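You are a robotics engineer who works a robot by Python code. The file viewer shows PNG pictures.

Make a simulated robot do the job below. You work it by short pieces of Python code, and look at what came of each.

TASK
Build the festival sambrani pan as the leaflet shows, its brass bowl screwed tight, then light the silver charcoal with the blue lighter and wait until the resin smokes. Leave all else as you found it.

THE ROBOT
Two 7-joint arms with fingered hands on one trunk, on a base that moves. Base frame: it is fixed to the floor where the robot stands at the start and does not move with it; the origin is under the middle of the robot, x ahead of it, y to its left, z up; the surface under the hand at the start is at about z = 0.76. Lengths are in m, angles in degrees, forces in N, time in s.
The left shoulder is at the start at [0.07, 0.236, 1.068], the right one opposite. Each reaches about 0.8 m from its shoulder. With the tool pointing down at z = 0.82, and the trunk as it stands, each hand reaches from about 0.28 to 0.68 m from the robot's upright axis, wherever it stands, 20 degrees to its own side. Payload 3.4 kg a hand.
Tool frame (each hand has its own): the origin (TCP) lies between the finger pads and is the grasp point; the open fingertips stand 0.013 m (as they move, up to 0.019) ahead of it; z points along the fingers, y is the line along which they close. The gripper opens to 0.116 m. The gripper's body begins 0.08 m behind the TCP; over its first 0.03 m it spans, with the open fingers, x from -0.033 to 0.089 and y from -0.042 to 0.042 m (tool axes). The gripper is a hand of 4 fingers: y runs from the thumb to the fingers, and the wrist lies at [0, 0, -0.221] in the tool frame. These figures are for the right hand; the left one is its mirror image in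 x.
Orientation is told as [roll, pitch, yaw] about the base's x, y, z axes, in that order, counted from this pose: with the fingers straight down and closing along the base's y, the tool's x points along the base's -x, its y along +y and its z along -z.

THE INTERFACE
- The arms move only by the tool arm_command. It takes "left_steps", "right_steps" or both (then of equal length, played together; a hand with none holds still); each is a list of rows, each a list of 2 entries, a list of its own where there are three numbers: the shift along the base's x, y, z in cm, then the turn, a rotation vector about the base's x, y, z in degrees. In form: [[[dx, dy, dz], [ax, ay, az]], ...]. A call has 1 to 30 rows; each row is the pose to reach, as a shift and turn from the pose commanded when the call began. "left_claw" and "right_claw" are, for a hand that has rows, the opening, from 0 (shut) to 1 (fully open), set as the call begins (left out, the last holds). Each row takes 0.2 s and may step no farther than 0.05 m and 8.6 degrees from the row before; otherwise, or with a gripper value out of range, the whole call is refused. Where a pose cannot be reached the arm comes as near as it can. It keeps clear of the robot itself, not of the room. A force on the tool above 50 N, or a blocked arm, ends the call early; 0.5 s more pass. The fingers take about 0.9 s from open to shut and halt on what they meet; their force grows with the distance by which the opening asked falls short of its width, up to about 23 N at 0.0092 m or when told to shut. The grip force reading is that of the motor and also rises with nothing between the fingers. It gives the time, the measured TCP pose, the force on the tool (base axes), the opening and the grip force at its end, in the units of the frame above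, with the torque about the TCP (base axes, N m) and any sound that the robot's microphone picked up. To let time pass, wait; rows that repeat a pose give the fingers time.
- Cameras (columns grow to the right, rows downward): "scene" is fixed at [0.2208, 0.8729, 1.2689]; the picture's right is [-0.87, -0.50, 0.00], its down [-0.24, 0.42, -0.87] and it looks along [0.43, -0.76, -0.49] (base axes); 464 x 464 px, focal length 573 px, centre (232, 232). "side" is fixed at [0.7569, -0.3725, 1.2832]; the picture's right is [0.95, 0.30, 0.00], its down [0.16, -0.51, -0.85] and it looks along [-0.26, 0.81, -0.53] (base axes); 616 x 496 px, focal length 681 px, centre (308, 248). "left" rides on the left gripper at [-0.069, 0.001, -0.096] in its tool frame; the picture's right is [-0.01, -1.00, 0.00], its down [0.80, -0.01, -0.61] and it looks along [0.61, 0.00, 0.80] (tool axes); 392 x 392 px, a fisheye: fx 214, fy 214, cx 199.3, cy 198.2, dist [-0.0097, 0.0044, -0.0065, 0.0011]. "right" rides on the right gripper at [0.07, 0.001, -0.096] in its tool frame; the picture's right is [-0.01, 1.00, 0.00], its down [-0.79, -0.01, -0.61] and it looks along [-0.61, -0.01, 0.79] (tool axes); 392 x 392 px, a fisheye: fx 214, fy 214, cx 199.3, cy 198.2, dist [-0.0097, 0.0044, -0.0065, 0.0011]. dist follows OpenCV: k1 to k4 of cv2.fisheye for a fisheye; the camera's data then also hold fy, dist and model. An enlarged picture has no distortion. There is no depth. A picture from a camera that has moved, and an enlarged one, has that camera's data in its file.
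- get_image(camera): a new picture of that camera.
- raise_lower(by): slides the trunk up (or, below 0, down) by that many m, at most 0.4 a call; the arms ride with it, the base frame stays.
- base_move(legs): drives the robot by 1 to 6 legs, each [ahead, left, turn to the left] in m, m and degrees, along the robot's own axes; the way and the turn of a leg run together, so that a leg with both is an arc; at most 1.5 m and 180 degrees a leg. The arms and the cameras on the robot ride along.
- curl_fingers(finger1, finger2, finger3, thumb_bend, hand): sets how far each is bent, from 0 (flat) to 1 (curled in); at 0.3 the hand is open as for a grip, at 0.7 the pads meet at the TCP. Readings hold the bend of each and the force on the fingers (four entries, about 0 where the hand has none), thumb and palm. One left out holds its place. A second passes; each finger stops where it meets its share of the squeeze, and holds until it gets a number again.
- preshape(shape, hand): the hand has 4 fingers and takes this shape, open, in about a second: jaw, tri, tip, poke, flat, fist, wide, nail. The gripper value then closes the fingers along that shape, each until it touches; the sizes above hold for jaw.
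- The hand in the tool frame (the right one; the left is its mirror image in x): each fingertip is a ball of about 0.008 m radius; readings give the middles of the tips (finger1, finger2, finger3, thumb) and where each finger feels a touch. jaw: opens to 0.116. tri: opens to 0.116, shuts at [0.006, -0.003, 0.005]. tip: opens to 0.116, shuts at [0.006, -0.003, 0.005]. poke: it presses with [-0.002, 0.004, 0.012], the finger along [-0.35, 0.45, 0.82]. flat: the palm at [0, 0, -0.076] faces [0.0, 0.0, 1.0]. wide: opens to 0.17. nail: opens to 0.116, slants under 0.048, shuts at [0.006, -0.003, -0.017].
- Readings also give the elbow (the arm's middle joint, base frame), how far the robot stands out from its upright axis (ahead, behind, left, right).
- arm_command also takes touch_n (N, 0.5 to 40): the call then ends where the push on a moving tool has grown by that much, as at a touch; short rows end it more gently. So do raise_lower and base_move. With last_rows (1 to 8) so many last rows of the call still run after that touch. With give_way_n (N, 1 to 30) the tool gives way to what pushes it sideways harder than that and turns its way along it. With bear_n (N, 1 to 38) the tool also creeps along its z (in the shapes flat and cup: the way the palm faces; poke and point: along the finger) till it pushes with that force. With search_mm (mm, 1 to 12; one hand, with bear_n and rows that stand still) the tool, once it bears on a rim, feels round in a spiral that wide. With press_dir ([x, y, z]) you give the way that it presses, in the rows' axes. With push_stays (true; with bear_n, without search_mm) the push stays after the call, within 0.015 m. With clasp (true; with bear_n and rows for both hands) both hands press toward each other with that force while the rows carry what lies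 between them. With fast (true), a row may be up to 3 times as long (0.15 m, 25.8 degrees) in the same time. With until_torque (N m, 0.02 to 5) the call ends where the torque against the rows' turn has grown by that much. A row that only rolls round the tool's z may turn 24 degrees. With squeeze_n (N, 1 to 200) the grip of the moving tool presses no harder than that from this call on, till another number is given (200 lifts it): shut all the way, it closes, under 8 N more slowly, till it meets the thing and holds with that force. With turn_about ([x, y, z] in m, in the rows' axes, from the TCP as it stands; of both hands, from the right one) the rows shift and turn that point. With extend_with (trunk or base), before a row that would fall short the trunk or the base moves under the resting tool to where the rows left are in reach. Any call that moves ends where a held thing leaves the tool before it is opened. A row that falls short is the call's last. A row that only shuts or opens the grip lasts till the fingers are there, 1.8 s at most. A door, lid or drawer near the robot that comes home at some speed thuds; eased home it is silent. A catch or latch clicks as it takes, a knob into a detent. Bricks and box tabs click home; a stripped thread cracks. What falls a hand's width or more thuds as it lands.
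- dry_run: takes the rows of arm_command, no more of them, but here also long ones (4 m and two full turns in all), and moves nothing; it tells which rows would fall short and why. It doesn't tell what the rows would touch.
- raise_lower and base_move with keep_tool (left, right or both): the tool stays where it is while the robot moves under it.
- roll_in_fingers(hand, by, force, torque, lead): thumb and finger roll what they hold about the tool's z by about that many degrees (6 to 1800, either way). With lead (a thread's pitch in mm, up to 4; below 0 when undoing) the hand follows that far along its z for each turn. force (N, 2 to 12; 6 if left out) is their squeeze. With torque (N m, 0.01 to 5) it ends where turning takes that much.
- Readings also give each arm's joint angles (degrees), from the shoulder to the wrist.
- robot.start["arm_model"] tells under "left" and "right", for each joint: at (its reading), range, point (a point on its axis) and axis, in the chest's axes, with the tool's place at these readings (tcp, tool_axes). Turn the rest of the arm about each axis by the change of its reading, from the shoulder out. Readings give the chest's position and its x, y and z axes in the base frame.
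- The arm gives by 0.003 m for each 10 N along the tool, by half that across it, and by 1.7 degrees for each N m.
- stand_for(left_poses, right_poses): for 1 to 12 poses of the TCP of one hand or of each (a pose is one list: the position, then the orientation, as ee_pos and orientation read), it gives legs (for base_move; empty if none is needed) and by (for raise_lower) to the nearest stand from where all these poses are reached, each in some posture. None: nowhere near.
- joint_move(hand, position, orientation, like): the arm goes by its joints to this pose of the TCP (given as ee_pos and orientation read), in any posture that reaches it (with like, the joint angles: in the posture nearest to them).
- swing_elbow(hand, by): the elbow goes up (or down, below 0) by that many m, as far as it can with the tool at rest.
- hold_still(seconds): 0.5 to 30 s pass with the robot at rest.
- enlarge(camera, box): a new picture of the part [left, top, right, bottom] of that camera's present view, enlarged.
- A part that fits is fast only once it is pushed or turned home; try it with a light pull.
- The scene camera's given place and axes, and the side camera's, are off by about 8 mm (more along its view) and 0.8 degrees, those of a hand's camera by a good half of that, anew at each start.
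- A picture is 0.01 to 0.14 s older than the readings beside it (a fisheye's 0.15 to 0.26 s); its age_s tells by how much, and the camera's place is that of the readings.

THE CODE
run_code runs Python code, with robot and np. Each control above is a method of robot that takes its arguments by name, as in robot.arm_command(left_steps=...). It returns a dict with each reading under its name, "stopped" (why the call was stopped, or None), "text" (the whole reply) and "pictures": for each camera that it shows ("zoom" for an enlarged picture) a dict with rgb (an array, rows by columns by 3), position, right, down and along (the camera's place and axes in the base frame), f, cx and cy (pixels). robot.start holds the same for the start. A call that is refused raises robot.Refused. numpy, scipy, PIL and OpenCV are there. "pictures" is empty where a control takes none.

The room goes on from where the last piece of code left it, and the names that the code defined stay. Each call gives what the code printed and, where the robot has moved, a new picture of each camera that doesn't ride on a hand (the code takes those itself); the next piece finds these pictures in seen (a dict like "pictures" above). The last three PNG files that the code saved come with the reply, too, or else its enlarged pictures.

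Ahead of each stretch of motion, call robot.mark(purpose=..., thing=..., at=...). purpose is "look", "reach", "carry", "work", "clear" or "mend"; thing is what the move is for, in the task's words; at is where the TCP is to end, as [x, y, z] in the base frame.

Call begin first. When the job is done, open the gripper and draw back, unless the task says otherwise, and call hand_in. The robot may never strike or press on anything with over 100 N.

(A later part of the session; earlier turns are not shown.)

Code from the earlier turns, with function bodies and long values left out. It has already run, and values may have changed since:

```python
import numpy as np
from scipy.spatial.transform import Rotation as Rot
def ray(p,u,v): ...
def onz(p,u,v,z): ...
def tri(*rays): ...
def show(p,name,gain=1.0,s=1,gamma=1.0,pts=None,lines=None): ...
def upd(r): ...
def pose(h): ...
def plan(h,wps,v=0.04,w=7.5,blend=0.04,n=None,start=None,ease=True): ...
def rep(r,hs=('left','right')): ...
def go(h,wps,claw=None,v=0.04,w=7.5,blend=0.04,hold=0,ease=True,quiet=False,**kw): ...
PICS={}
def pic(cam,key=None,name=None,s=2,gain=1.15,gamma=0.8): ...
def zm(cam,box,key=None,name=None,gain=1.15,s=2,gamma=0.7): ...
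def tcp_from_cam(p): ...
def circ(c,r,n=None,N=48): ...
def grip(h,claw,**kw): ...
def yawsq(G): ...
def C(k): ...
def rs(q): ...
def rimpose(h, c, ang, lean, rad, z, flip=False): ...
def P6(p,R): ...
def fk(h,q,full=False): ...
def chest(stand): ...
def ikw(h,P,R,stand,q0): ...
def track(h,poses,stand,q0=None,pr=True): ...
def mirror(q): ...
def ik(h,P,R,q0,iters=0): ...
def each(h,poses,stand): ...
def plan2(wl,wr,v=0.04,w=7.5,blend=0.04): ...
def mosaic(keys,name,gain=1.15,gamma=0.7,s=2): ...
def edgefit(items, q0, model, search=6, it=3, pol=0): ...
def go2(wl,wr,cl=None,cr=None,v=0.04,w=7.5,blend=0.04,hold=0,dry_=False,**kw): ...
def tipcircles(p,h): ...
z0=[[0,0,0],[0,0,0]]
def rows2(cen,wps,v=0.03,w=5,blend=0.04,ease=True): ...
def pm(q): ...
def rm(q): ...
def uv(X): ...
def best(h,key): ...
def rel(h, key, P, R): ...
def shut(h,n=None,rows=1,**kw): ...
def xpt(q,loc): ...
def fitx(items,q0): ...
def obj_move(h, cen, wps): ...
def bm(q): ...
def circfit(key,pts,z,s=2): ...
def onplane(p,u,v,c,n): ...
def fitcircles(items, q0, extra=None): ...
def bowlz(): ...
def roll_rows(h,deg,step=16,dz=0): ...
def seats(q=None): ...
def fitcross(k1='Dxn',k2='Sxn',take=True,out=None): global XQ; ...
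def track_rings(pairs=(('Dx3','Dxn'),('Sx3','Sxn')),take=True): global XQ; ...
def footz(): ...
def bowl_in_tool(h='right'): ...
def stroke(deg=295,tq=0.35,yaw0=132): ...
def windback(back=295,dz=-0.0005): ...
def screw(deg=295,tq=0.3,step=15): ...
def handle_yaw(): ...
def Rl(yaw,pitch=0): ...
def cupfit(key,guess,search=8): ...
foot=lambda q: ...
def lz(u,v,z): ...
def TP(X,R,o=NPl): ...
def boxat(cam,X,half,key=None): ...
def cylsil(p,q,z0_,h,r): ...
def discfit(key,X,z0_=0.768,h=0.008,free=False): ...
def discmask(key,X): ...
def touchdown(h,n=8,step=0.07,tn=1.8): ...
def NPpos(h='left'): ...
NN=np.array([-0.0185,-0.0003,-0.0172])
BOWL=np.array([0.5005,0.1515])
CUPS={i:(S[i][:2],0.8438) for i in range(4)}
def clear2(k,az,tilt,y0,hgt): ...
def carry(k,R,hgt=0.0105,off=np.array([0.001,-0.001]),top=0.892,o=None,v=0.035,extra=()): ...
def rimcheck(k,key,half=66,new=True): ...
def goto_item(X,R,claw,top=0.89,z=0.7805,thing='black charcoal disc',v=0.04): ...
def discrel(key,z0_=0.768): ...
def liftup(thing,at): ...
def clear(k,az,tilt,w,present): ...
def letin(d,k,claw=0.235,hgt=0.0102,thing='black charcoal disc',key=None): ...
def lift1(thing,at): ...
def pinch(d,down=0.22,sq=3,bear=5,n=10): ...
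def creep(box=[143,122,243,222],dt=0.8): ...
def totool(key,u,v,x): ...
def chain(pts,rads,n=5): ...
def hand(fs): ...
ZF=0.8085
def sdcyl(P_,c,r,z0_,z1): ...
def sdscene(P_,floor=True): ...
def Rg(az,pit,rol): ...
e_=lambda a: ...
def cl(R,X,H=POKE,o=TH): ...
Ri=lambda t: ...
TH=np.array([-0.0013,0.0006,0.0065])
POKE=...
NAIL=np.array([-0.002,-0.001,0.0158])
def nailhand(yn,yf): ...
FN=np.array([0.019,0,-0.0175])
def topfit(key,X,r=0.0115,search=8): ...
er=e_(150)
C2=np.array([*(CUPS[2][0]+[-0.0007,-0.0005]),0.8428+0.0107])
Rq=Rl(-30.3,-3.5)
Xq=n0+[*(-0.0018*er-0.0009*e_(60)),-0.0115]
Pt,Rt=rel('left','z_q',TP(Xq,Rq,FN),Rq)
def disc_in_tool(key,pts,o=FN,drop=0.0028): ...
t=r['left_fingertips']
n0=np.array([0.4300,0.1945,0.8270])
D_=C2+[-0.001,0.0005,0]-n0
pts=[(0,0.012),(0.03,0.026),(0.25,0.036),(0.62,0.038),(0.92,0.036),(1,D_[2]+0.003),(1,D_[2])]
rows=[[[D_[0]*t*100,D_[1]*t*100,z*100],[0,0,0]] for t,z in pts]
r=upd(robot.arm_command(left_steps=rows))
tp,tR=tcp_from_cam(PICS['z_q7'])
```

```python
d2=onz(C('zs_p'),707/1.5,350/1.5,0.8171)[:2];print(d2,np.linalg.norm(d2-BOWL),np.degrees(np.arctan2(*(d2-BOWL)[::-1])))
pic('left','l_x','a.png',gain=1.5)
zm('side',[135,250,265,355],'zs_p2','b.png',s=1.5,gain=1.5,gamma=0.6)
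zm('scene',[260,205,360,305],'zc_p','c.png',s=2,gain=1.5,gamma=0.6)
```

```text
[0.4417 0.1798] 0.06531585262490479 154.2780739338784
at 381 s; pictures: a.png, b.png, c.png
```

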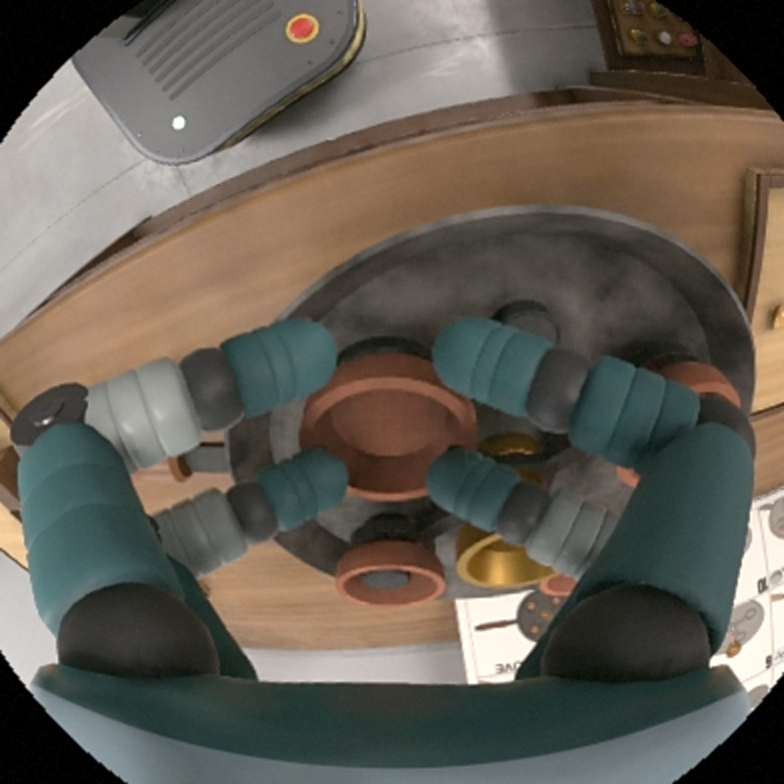

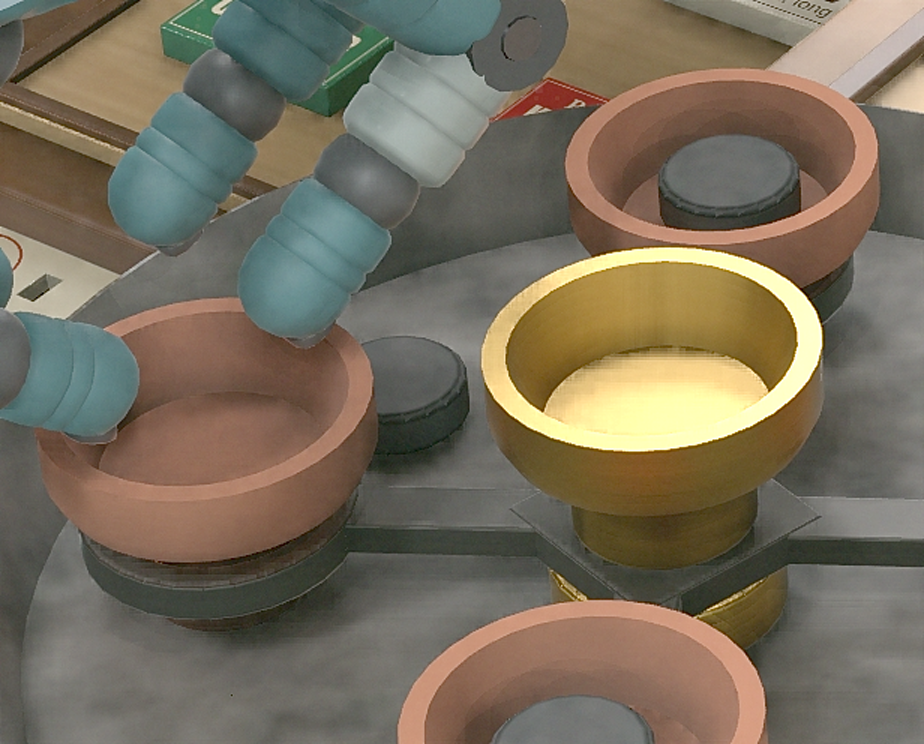

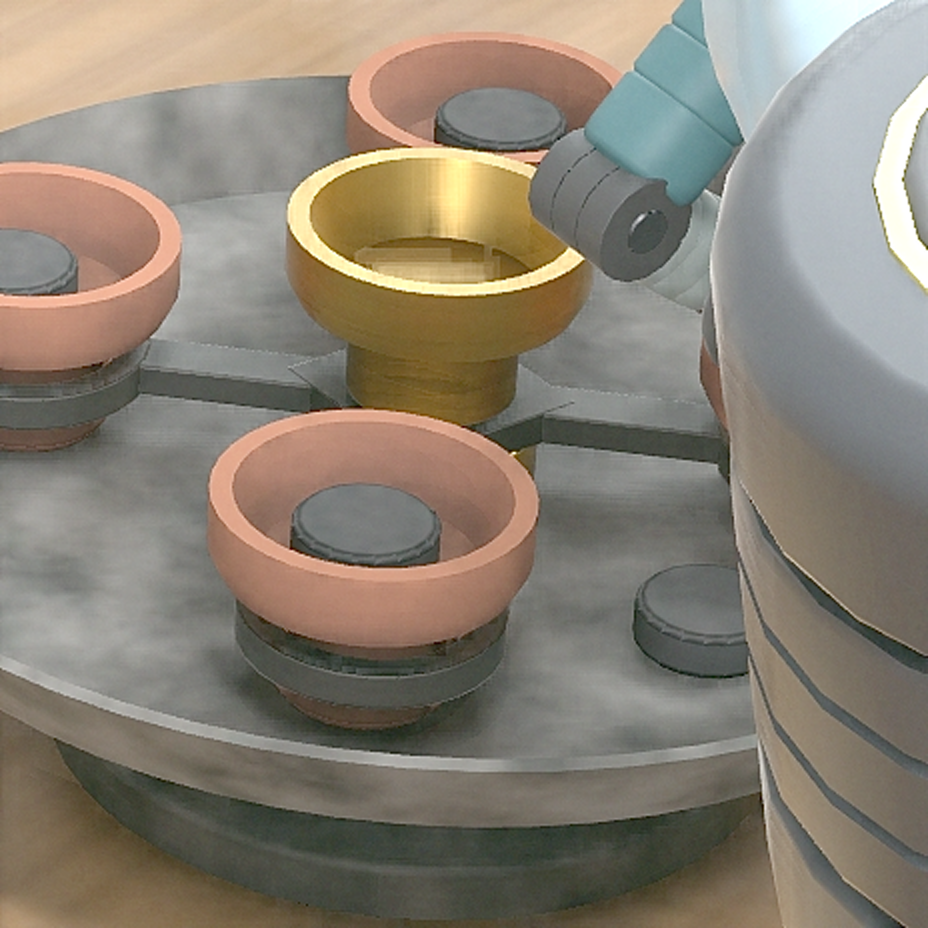

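```python
Xd,e=tri(ray(C('zs_p2'),403/1.5,377/1.5),ray(C('zc_p'),707/2,600/2));print(Xd,e)
DP=Xd[:2]+[-0.0012,0.0008];DT=BOWL+0.0865*er;u_=(DT-DP)/np.linalg.norm(DT-DP);L_=np.linalg.norm(DT-DP);print(DP,L_,np.degrees(np.arctan2(u_[1],u_[0])))
res=[]
for az in range(-60,200,15):
    best=(-9,)
    for pit in range(-35,36,5):
        for rol in range(-35,36,5):
            R=Rg(az,pit,rol)
            c=cl(R,np.array([*(DP-u_*0.018),ZF+0.0125]),POKE,TH)
            if c>-0.004:
                P_=(POKE[0]-TH)@R.T
                c=min([ (sdscene(P_+np.array([*(DP-u_*0.018+u_*s),ZF+0.0125]))-POKE[1])[2:].min() for s in(0,0.01,L_)])
                best=max(best,(round(float(c)*1000,1),pit,rol))
    print(az,best)
```

```text
[0.4416 0.179  0.8169] [0.0005, 0.0005]
[0.4404 0.1798] 0.021038511950667544 134.83005710356431
-60 (1.1, -35, 10)
-45 (3.3, -35, 0)
-30 (4.7, -35, -10)
-15 (1.7, -35, -15)
0 (-3.1, -20, -20)
15 (-3.7, -5, -15)
30 (-2.4, -5, -25)
45 (0.7, 5, -25)
60 (0.7, 5, -25)
75 (-1.4, 15, -25)
90 (-9,)
105 (-9,)
120 (-9,)
135 (-9,)
150 (-1.5, 35, 15)
165 (-1.2, 20, 15)
180 (-3.2, 0, 10)
195 (-2.8, 5, 15)
at 381 s; pictures: none, as the robot has not moved
```

```python
Rp=Rg(-32,-24,-5);Rp2=Rg(-32,-17,-2)
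X0=np.array([*(DP-u_*0.004),ZF+0.0165])
Ri=lambda t:Rot.from_rotvec(Rot.from_matrix(Rp2@Rp.T).as_rotvec()*t).as_matrix()@Rp
print([round(cl(Rp,X0+[0,0,dz],POKE,TH)*1000,1) for dz in(0,0.005,0.01,0.02,0.03,0.045)],[round(cl(Ri(s/0.025),X0+[*(u_*s),0],POKE,TH)*1000,1) for s in(0.006,0.012,0.02,0.025)])
p,R=pose('left')
Rh=Rg(-31,-14,-2);Ph=np.array([0.435,0.178,0.878])
robot.mark(purpose='mend',thing='black charcoal disc',at=list(TP(X0,Rp,TH)))
go('left',[(p+[0,0.002,0.025],R),(Ph,Rh)],v=0.025,blend=0.015)
r=upd(robot.preshape(shape='poke',hand='left'));rep(r,('left',))
r=go('left',[(TP(X0+[0,0,0.028],Rp,TH),Rp),(TP(X0+[0,0,0.008],Rp,TH),Rp)],v=0.012,w=5,blend=0.01,hold=1);print(r['left_fingertips'])
zm('left',[140,100,240,200],'z_pk','a.png',gain=1.8,gamma=0.6)
zm('scene',[270,205,370,305],'zc_p','c.png',s=2,gain=1.5,gamma=0.6)
tp,tR=tcp_from_cam(PICS['z_pk']);print('thumb',tp+tR@TH,X0)
```

```text
[np.float64(8.0), np.float64(11.0), np.float64(10.7), np.float64(10.8), np.float64(14.1), np.float64(24.5)] [np.float64(8.0), np.float64(8.0), np.float64(8.0), np.float64(8.0)]
t 382.7 stopped: None
  left [0.4344, 0.1779, 0.8777] [2.0, 14.0, 149.0] F [0.0, 0.3, -0.2] T [0.02, -0.03, 0.0] w 0.0193 g 0.0 ff [0.0, 0.0, 0.0, 0.0, 0.0, 0.1]
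  | left joints allow a turn about the tool's z of: [110.0, -220.0]
t 384.3 stopped: None
  left [0.4345, 0.1782, 0.8778] [2.0, 13.9, 149.0] F [0.1, 0.3, -0.6] T [0.0, 0.01, -0.03] w 0.0 g 0.1 ff [0.0, 0.1, 0.0, 0.1, 0.1, 0.1]
t 386.0 stopped: None
  left [0.4427, 0.1782, 0.8395] [5.7, 24.0, 148.4] F [-0.6, 0.5, -0.5] T [-0.02, 0.01, -0.02] w 0.0 g 0.1 ff [0.0, 0.0, 0.0, 0.0, 0.1, 0.0]
  | left joints allow a turn about the tool's z of: [110.0, -230.0]
[[-0.0198, 0.0119, -0.0213], [0.019, 0.0121, -0.021], [0.0188, -0.0116, -0.0205], [-0.0022, 0.001, 0.0063]]
thumb [0.4423 0.176  0.8327] [0.4432 0.177  0.825 ]
at 386 s; pictures: scene, side, a.png, c.png
```

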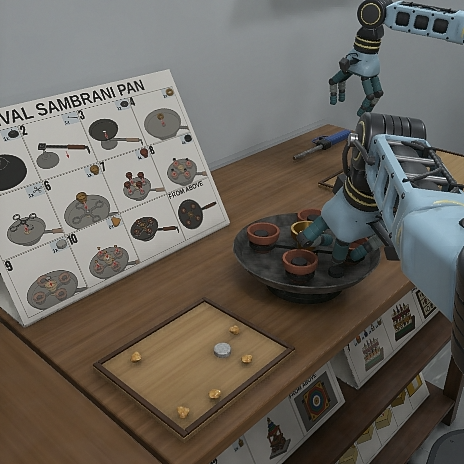

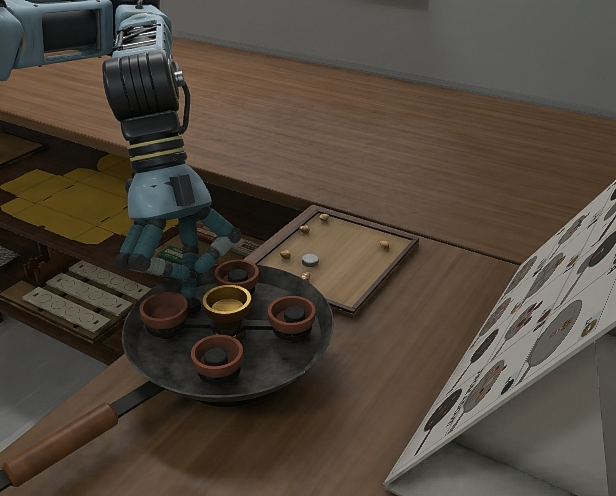

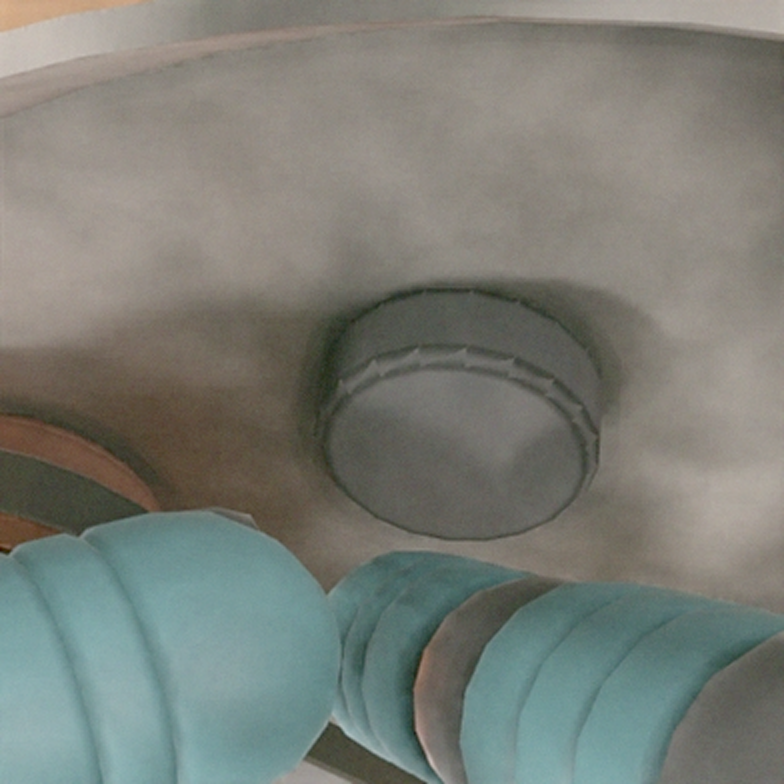

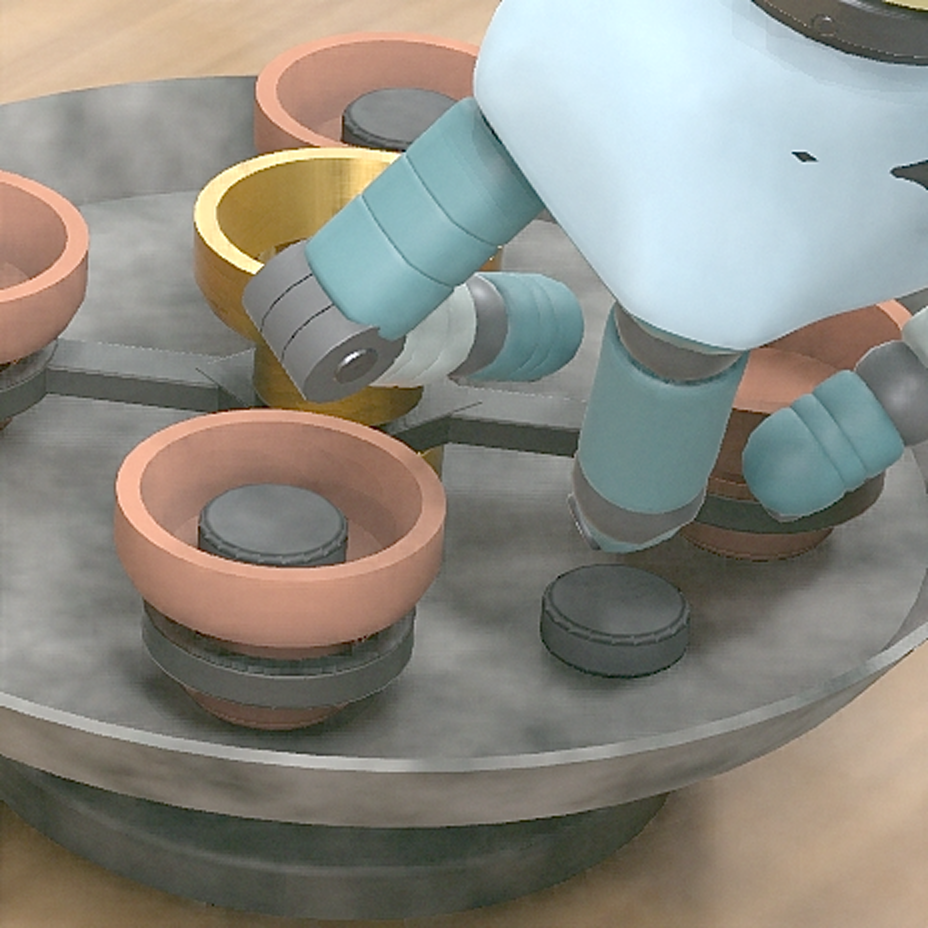

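```python
q=circfit('z_pk',[(318,432),(342,381),(373,361),(417,350),(465,347),(513,357),(553,379),(583,407),(599,455),(555,518),(470,540),(370,510)],0.8152);print(q)
DP=q[:2];DT=BOWL+0.0852*er;u_=(DT-DP)/np.linalg.norm(DT-DP);L_=np.linalg.norm(DT-DP);print(L_,np.degrees(np.arctan2(u_[1],u_[0])))
Pt,Rt=rel('left','z_pk',TP([*(DP-u_*0.006),0.8185],Rp,NAIL),Rp)
go('left',[(Pt,Rt)],v=0.005)
r=touchdown('left',n=8,step=0.07,tn=1.3);print(r.get('left_touch'));p,R=pose('left');c=p+R@NAIL;print(c)
if r['stopped']:
    sh=u_*(L_-0.003)
    rows=plan('left',[(TP(c+[*sh,0],Rp2,NAIL),Rp2)],v=0.0035)
    r=upd(robot.arm_command(left_steps=rows+[rows[-1]],bear_n=2.2,press_dir=[0,0,-1]));rep(r,('left',));print(r.get('left_touch'));p,R=pose('left');print(p+R@NAIL-c,sh)
zm('left',[140,110,240,210],'z_pk2','a.png',gain=1.8,gamma=0.6)
zm('side',[135,250,265,355],'zs_p','b.png',s=1.5,gain=1.5,gamma=0.6)
zm('scene',[280,215,380,315],'zc_p','c.png',s=2,gain=1.5,gamma=0.6)
```

```text
[0.44   0.1791 0.0112]
0.02005862542695822 131.40538896125324
t 386.8 stopped: None
  left [0.442, 0.1784, 0.8338] [4.7, 24.0, 148.1] F [0.4, 0.3, -0.1] T [0.01, 0.01, 0.0] w 0.0 g 0.2 ff [0.0, 0.1, 0.0, 0.0, 0.0, 0.0]
  | left joints allow a turn about the tool's z of: [110.0, -230.0]
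t 388.4 stopped: stopped in row 5 (left hand): the force on the tool changed by as much as was asked; the commanded pose now lies on the row's line, as far along as the tool got
  left [0.4397, 0.1785, 0.8334] [4.7, 24.0, 148.0] F [-0.4, 0.1, -1.0] T [0.0, 0.0, 0.0] w 0.0 g 0.0 ff [0.1, 0.1, 0.0, 0.1, 0.0, 0.0]
  | left joints allow a turn about the tool's z of: [110.0, -230.0]
  | stopped in row 5 (left hand): the force on the tool changed by as much as was asked; the commanded pose now lies on the row's line, as far along as the tool got
None
[0.4435 0.1758 0.8181]
t 390.1 stopped: None
  left [0.4319, 0.1899, 0.8327] [2.0, 17.0, 147.7] F [0.2, -0.2, 2.5] T [-0.01, -0.03, 0.0] w 0.0 g 0.1 ff [0.0, 0.0, 0.0, 0.1, 2.5, 0.0]
  | left joints allow a turn about the tool's z of: [110.0, -230.0]
[None, None, None, [-0.0024, -0.0015, 0.0159]]
[-0.009   0.013  -0.0011] [-0.0113  0.0128]
at 390 s; pictures: scene, side, a.png, b.png, c.png
```

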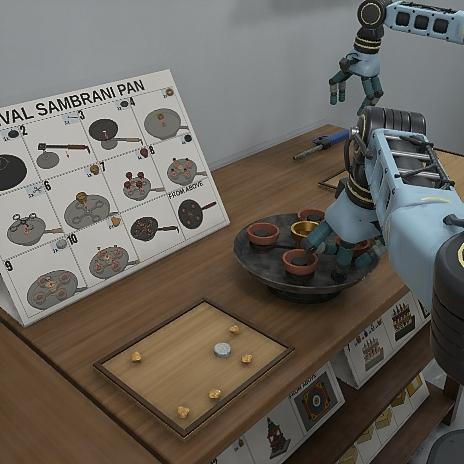

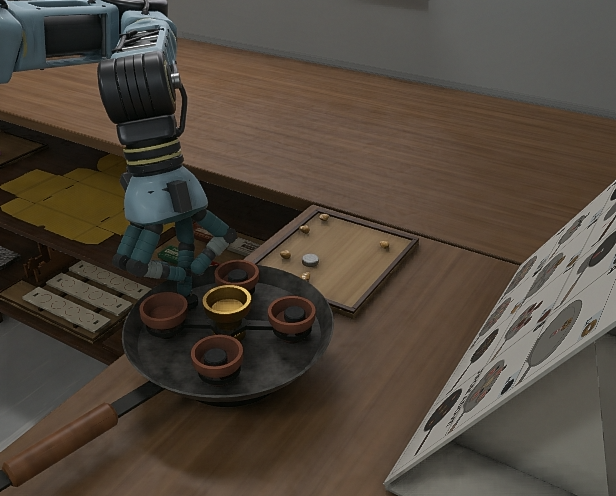

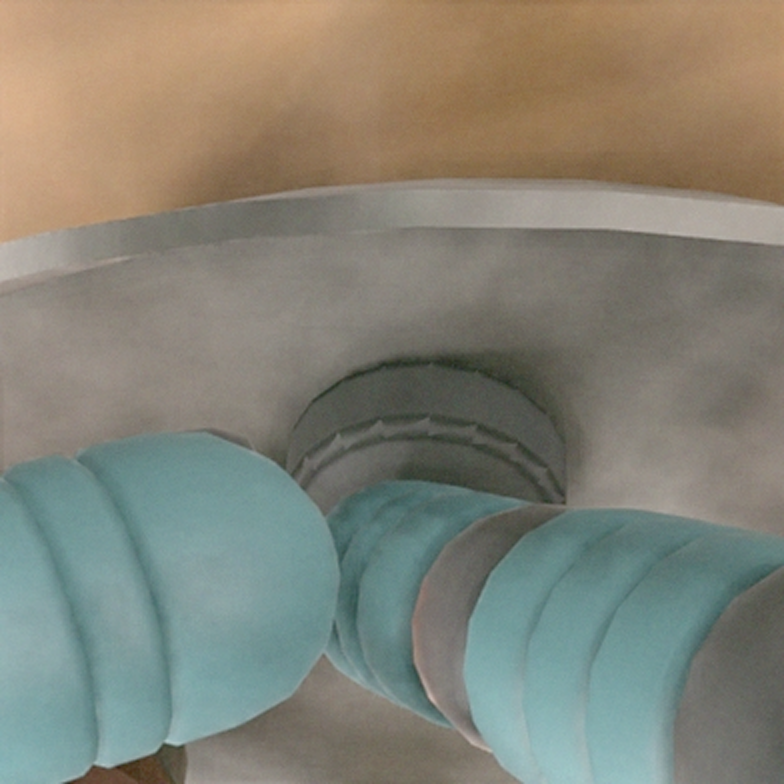

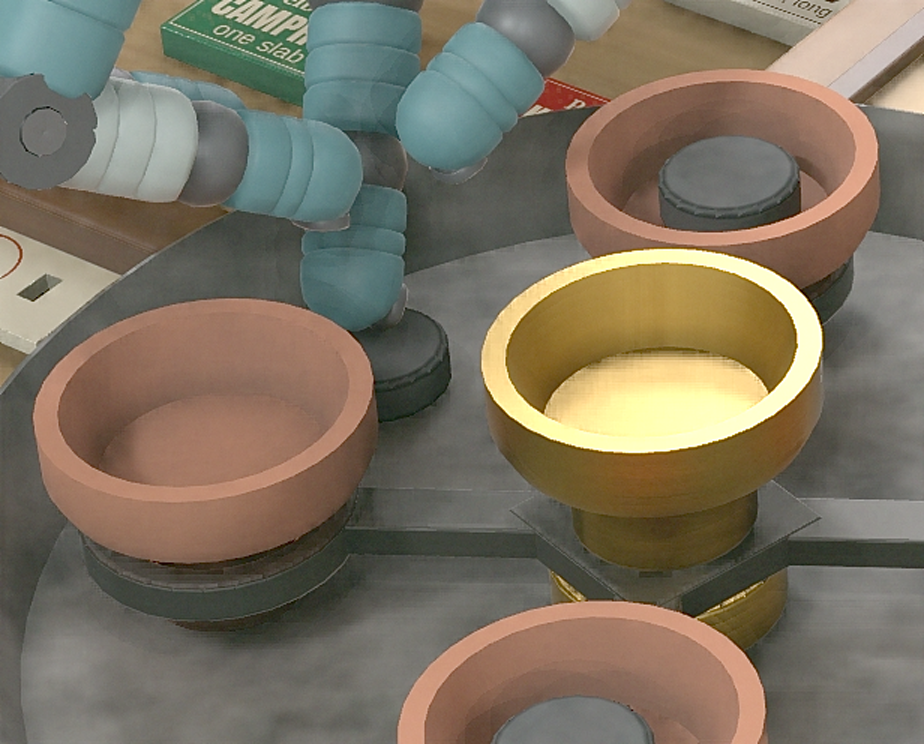

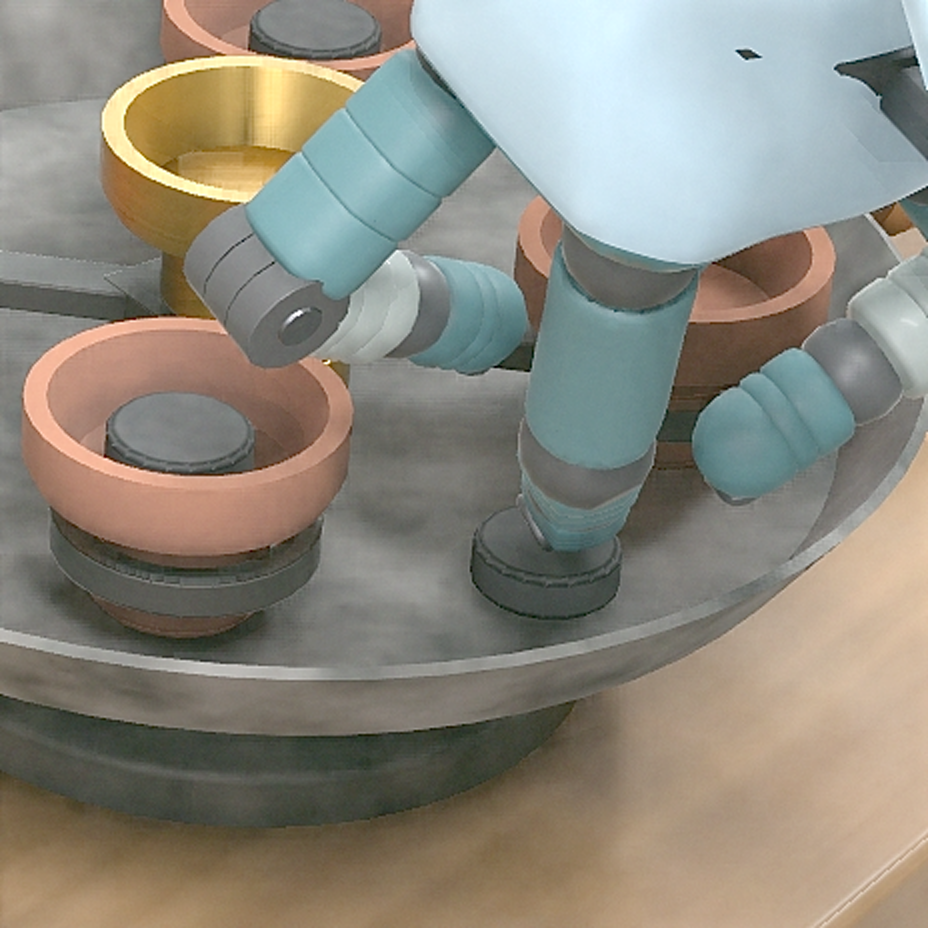

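```python
d1=onz(C('zc_p'),547/2,543/2,0.8171)[:2];tgt=BOWL+0.0855*e_(149.7);sh=(tgt-d1)*1.15;print(d1,sh)
rows=[[[*(sh*100*t),0],[0,0,0]] for t in(0.1,0.25,0.42,0.6,0.77,0.9,1,1)]
r=upd(robot.arm_command(left_steps=rows,bear_n=2.2,press_dir=[0,0,-1]));rep(r,('left',));print(r.get('left_touch'))
zm('left',[140,110,240,210],'z_pk2','a.png',gain=1.8,gamma=0.6)
zm('side',[135,250,265,355],'zs_p','b.png',s=1.5,gain=1.5,gamma=0.6)
zm('scene',[280,215,380,315],'zc_p','c.png',s=2,gain=1.5,gamma=0.6)
```

```text
[0.434  0.1867] [-0.0084  0.0091]
t 392.0 stopped: None
  left [0.421, 0.1991, 0.8322] [1.9, 17.1, 147.6] F [0.8, 1.0, 2.0] T [-0.01, -0.02, 0.02] w 0.0 g 0.1 ff [0.1, 0.1, 0.0, 0.0, 1.9, 0.1]
  | left joints allow a turn about the tool's z of: [110.0, -230.0]
[None, None, None, [-0.0024, -0.0027, 0.0158]]
at 392 s; pictures: scene, side, a.png, b.png, c.png
```

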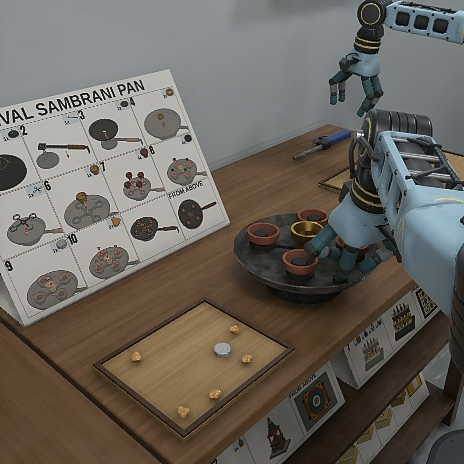

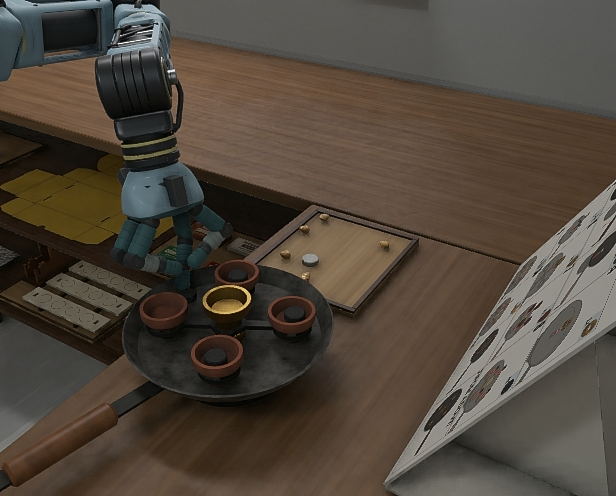

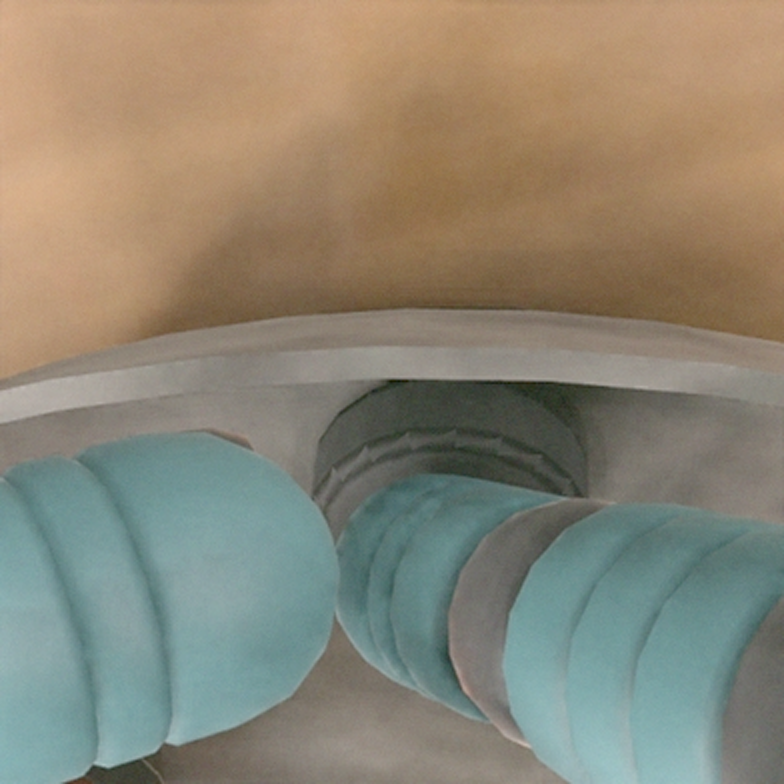

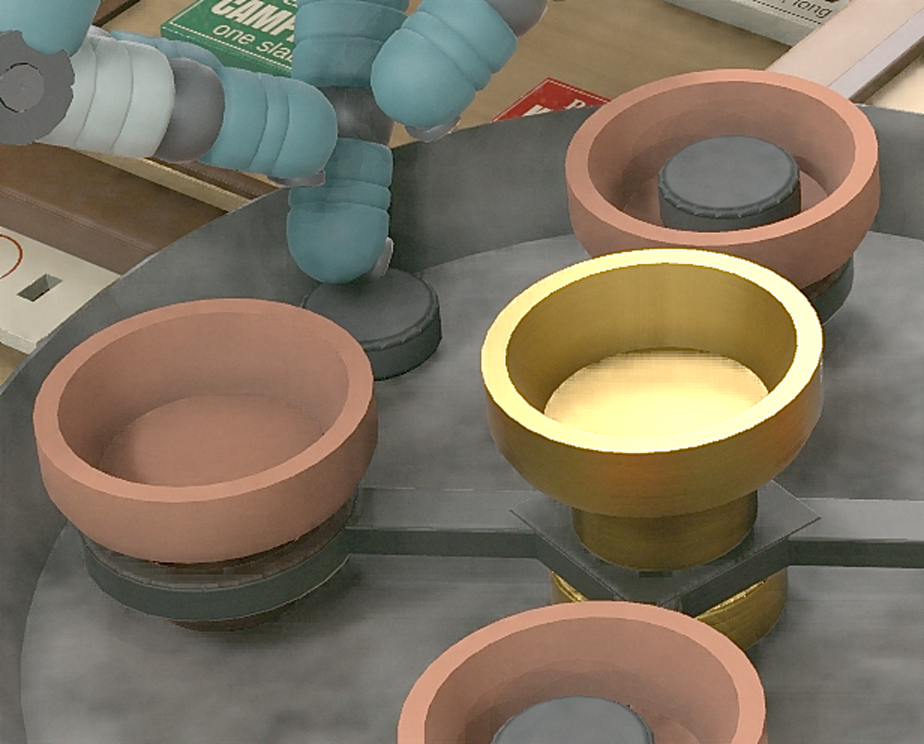

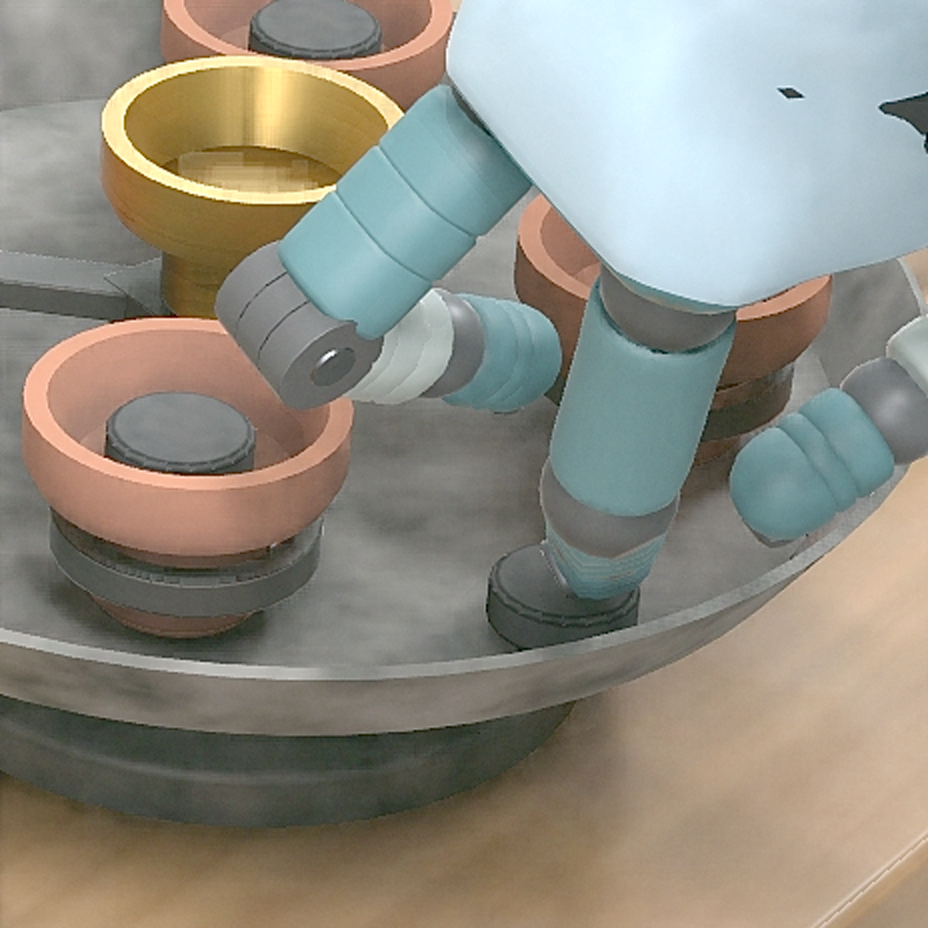

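```python
DQ=np.array([0.4282,0.1953])
Rq=Rl(149.7,1.0);Rmid=Rq@Rot.from_euler('z',180,degrees=True).as_matrix()
p,R=pose('left')
Th=TP([*DQ,0.886],Rq,NN);print(Th)
rows=plan('left',[(p+[0.001,-0.001,0.02],R),(Th,Rmid)],v=0.022,w=7.5,blend=0.012)
last=rows[-1];Rlast=Rot.from_rotvec(last[1],degrees=True).as_matrix()
ax=Rmid[:,2]
for a in np.cumsum([8,16,20,20,20,20,20,20,18,12,6]):
    Q=Rot.from_rotvec(-ax*a,degrees=True).as_matrix()@Rlast
    rows.append([last[0],list(Rot.from_matrix(Q).as_rotvec(degrees=True))])
r=robot.dry_run(left_steps=rows);print(len(rows),r['text'][:200])
if r['text'].startswith('every'):
    robot.mark(purpose='mend',thing='black charcoal disc',at=list(TP([*DQ,0.8176],Rq,NN)))
    r=upd(robot.arm_command(left_steps=rows));rep(r,('left',));print(r['left_joint angles'])
    if r['stopped'] is None:
        r=upd(robot.preshape(shape='nail',hand='left'));rep(r,('left',))
        r=go('left',[(Th-[0,0,0.014],Rq)],claw=0.255,v=0.004,hold=1,squeeze_n=10);print(r['left_fingertips'])
        pic('left','l_q','a.png',gain=1.4)
```

```text
[0.4126 0.2047 0.8685]
16 left hand would fall short: row 16 (row 16: joint 4 at its end (1 is at the shoulder); short by 0.003 m and 236.0 degrees; another posture of the arm reaches the last pose; with extend_with the robot
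at 392 s; pictures: scene, side
```

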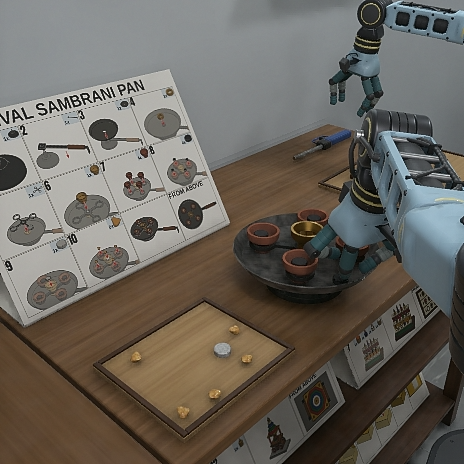

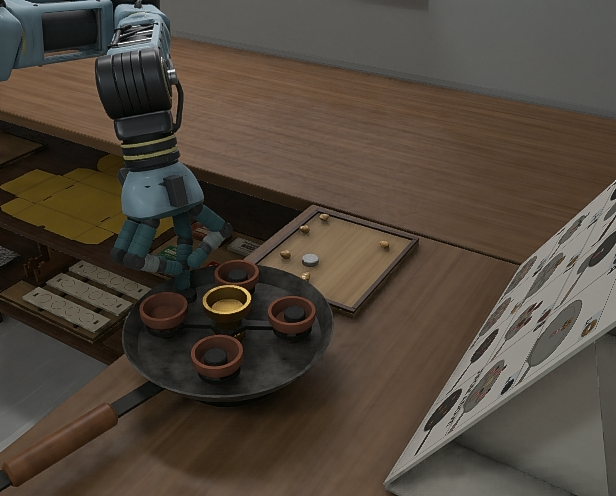

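```python
rows=plan('left',[(p+[0.001,-0.001,0.02],R),(Th,Rmid)],v=0.022,w=7.5,blend=0.012)
last=rows[-1]
for a in np.cumsum([8,16,20,20,20,20,20,20,14,7]):
    Q=Rot.from_rotvec(-ax*a,degrees=True).as_matrix()@Rlast
    rows.append([last[0],list(Rot.from_matrix(Q).as_rotvec(degrees=True))])
r=robot.dry_run(left_steps=rows);print(len(rows),r['text'][:200])
if r['text'].startswith('every'):
    robot.mark(purpose='mend',thing='black charcoal disc',at=list(TP([*DQ,0.8176],Rq,NN)))
    r=upd(robot.arm_command(left_steps=rows));rep(r,('left',));print(r['left_joint angles'])
    if r['stopped'] is None:
        r=upd(robot.preshape(shape='nail',hand='left'));rep(r,('left',))
        r=go('left',[(Th-[0,0,0.014],Rq)],claw=0.255,v=0.004,hold=2,squeeze_n=10);print(r['left_fingertips'])
        pic('left','l_q','a.png',gain=1.4)
```

```text
15 every row is in reach
left fingertips at the last pose, as now bent (base frame): [[0.435, 0.199, 0.89], [0.409, 0.226, 0.889], [0.392, 0.209, 0.889], [0.415, 0.202, 0.863]]
t 395.6 stopped: None
  left [0.4142, 0.2026, 0.8685] [0.4, -1.0, -44.9] F [0.1, -0.6, -0.5] T [0.01, -0.01, -0.02] w 0.0 g 0.0 ff [0.0, 0.0, 0.1, 0.1, 0.0, 0.0]
  | left joints allow a turn about the tool's z of: [280.0, -60.0]
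[66.9, 63.1, -60.2, 133.8, 87.9, -102.6, 112.6]
t 396.5 stopped: None
  left [0.4141, 0.2025, 0.8683] [0.4, -1.0, -45.1] F [0.4, 0.3, -1.1] T [-0.03, -0.02, 0.01] w 0.1129 g 0.1 ff [0.1, 0.0, 0.0, 0.0, 0.1, 0.1]
t 398.6 stopped: None
  left [0.4121, 0.2058, 0.8547] [-0.1, -1.1, -30.3] F [-0.3, 0.3, -0.2] T [0.01, 0.01, -0.01] w 0.0295 g 0.0 ff [0.0, 0.1, 0.1, 0.0, 0.1, 0.0]
  | left joints allow a turn about the tool's z of: [290.0, -40.0]
[[-0.0193, 0.0234, -0.0166], [0.0188, 0.0224, -0.0167], [0.0193, -0.0235, -0.0175], [-0.0192, -0.0228, -0.0167]]
at 399 s; pictures: scene, side, a.png
```

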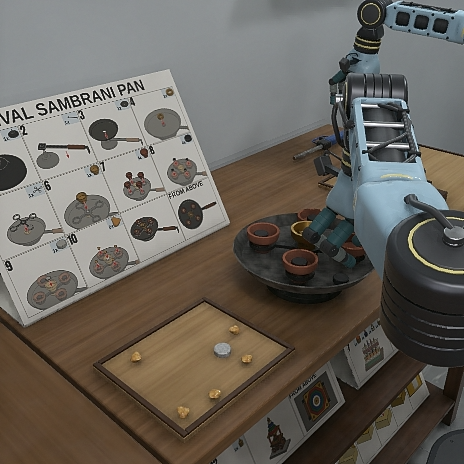

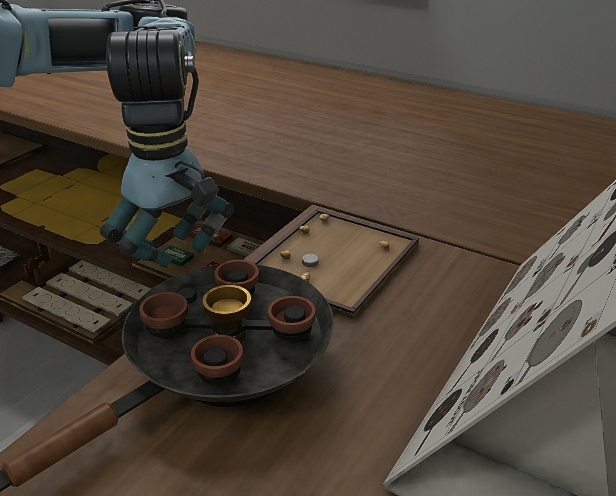

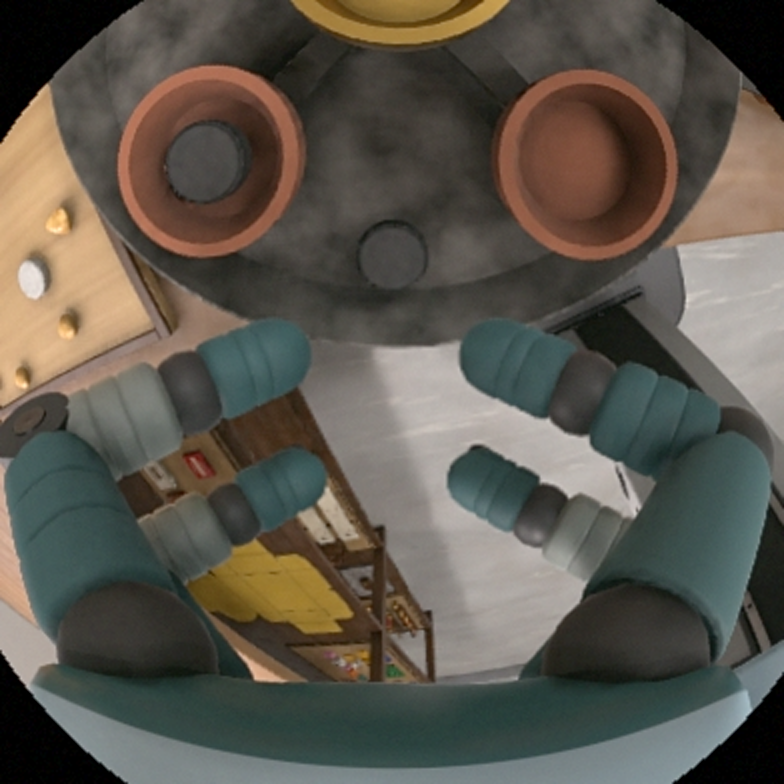

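```python
zm('left',[166,100,226,180],'z_q',None)
show(C('z_q'),'a.png',1.8,2,0.6)
for k in(1,2):
    zm('left',boxat('left',[*CUPS[k][0],0.843],58,'l_q'),'z_cc%d'%k,None)
    q,n,e=cupfit('z_cc%d'%k,[*CUPS[k][0],0.843]);print(k,q,n,e,'radial',(q[:2]-BOWL)@er,'lat',(q[:2]-BOWL)@e_(60));globals()['CQ%d'%k]=q
show(C('z_cc2'),'b.png',1.4,2,0.7,lines=[circ(CQ2,0.0249),circ(CQ2,0.0214)])
tp,tR=tcp_from_cam(PICS['z_q']);n0=tp+tR@NN;print(n0,(n0[:2]-BOWL)@er,(n0[:2]-BOWL)@e_(60))
```

```text
1 [0.4859 0.2161 0.8436] 94 0.18 radial 0.044973209378679484 lat 0.04861632737122045
2 [0.4371 0.1336 0.8435] 91 0.23 radial 0.045925345204292076 lat -0.04717468678950383
[0.4288 0.1966 0.8719] 0.08462873115369847 0.003212826551969537
at 399 s; pictures: a.png, b.png
```

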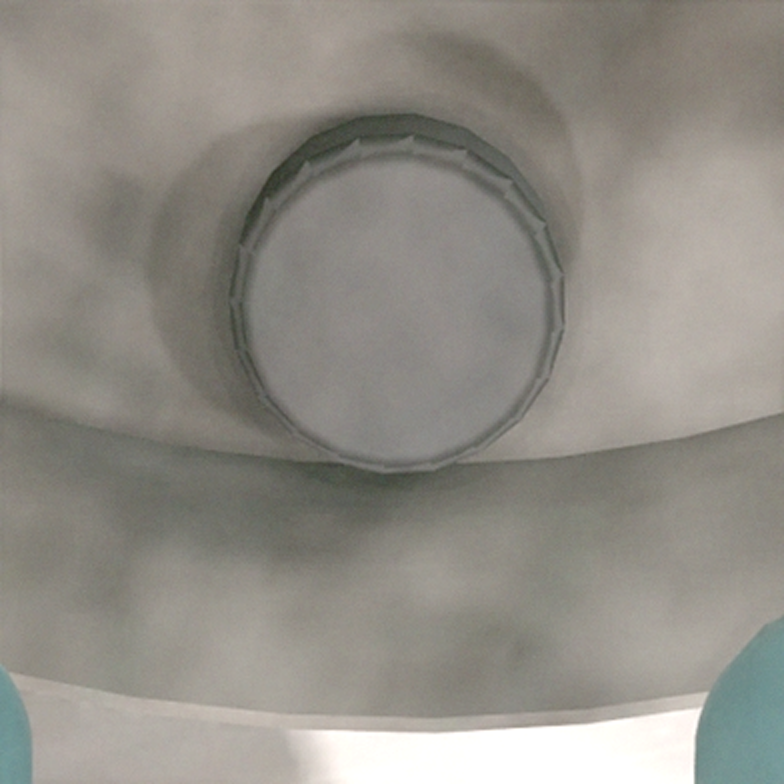

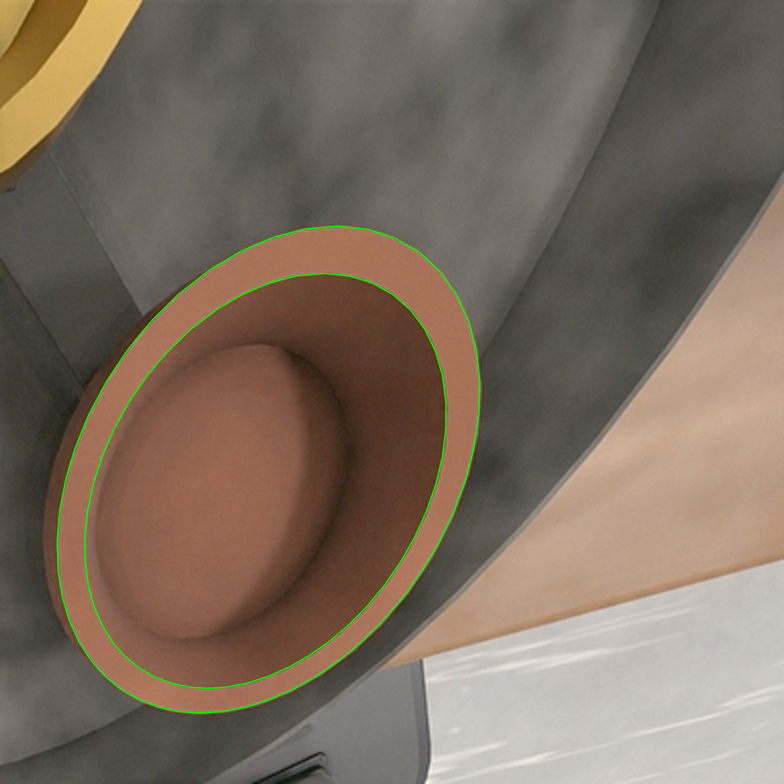

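```python
q=circfit('z_q',[(230,300),(239,245),(267,197),(308,160),(360,139),(413,136),(467,150),(513,180),(546,222),(563,272),(566,322),(530,415),(440,469),(387,473),(295,440),(242,352)],0.8157);print(q,(q[:2]-BOWL)@er,(q[:2]-BOWL)@e_(60))
print('rim out',(onz(C('z_q'),430/2,731/2,0.8232)[:2]-BOWL)@er,'cups out',(CQ1[:2]-BOWL)@er+0.0249,(CQ2[:2]-BOWL)@er+0.0249)
DQ=q[:2];Rq=Rl(149.5,1.0)
Xq=np.array([*(DQ+0.0006*er),0.844])
Pt,Rt=rel('left','z_q',TP(Xq,Rq,NN),Rq)
go('left',[(Pt,Rt)],v=0.015)
rows=[[[0,0,-z],[0,0,0]] for z in(0.3,0.7,1.1,1.4,1.7,1.95,2.15,2.3)]
r=upd(robot.arm_command(left_steps=rows,touch_n=2.2));rep(r,('left',));print(r.get('left_touch'))
pic('left','l_q','a.png',gain=1.4)
zm('left',[143,122,243,222],'z_q3','b.png',gain=1.8,gamma=0.6)
zm('side',[125,240,255,345],'zs_p','c.png',s=1.5,gain=1.5,gamma=0.6)
tp,tR=tcp_from_cam(PICS['z_q3']);print('pair',tp+tR@NN,((tp+tR@NN)[:2]-BOWL)@er)
```

```text
[0.4306 0.1944 0.0115] 0.082023295305427 0.0021761286793836186
rim out 0.1102769660836069 cups out 0.06987320937867948 0.07082534520429207
t 399.9 stopped: None
  left [0.4137, 0.2036, 0.8274] [0.0, -1.0, -30.5] F [0.1, 0.1, 0.1] T [0.01, 0.02, 0.0] w 0.0293 g 0.1 ff [0.0, 0.0, 0.1, 0.0, 0.0, 0.0]
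  | left joints allow a turn about the tool's z of: [290.0, -40.0]
t 401.8 stopped: None
  left [0.414, 0.2047, 0.8049] [0.0, -1.0, -30.4] F [-0.8, 1.3, -0.1] T [0.01, 0.0, 0.01] w 0.0293 g 0.0 ff [0.0, 0.0, 0.1, 0.0, 0.1, 0.1]
  | left joints allow a turn about the tool's z of: [290.0, -50.0]
None
pair [0.4308 0.1938 0.8225] 0.0814608561936952
at 402 s; pictures: scene, side, a.png, b.png, c.png
```

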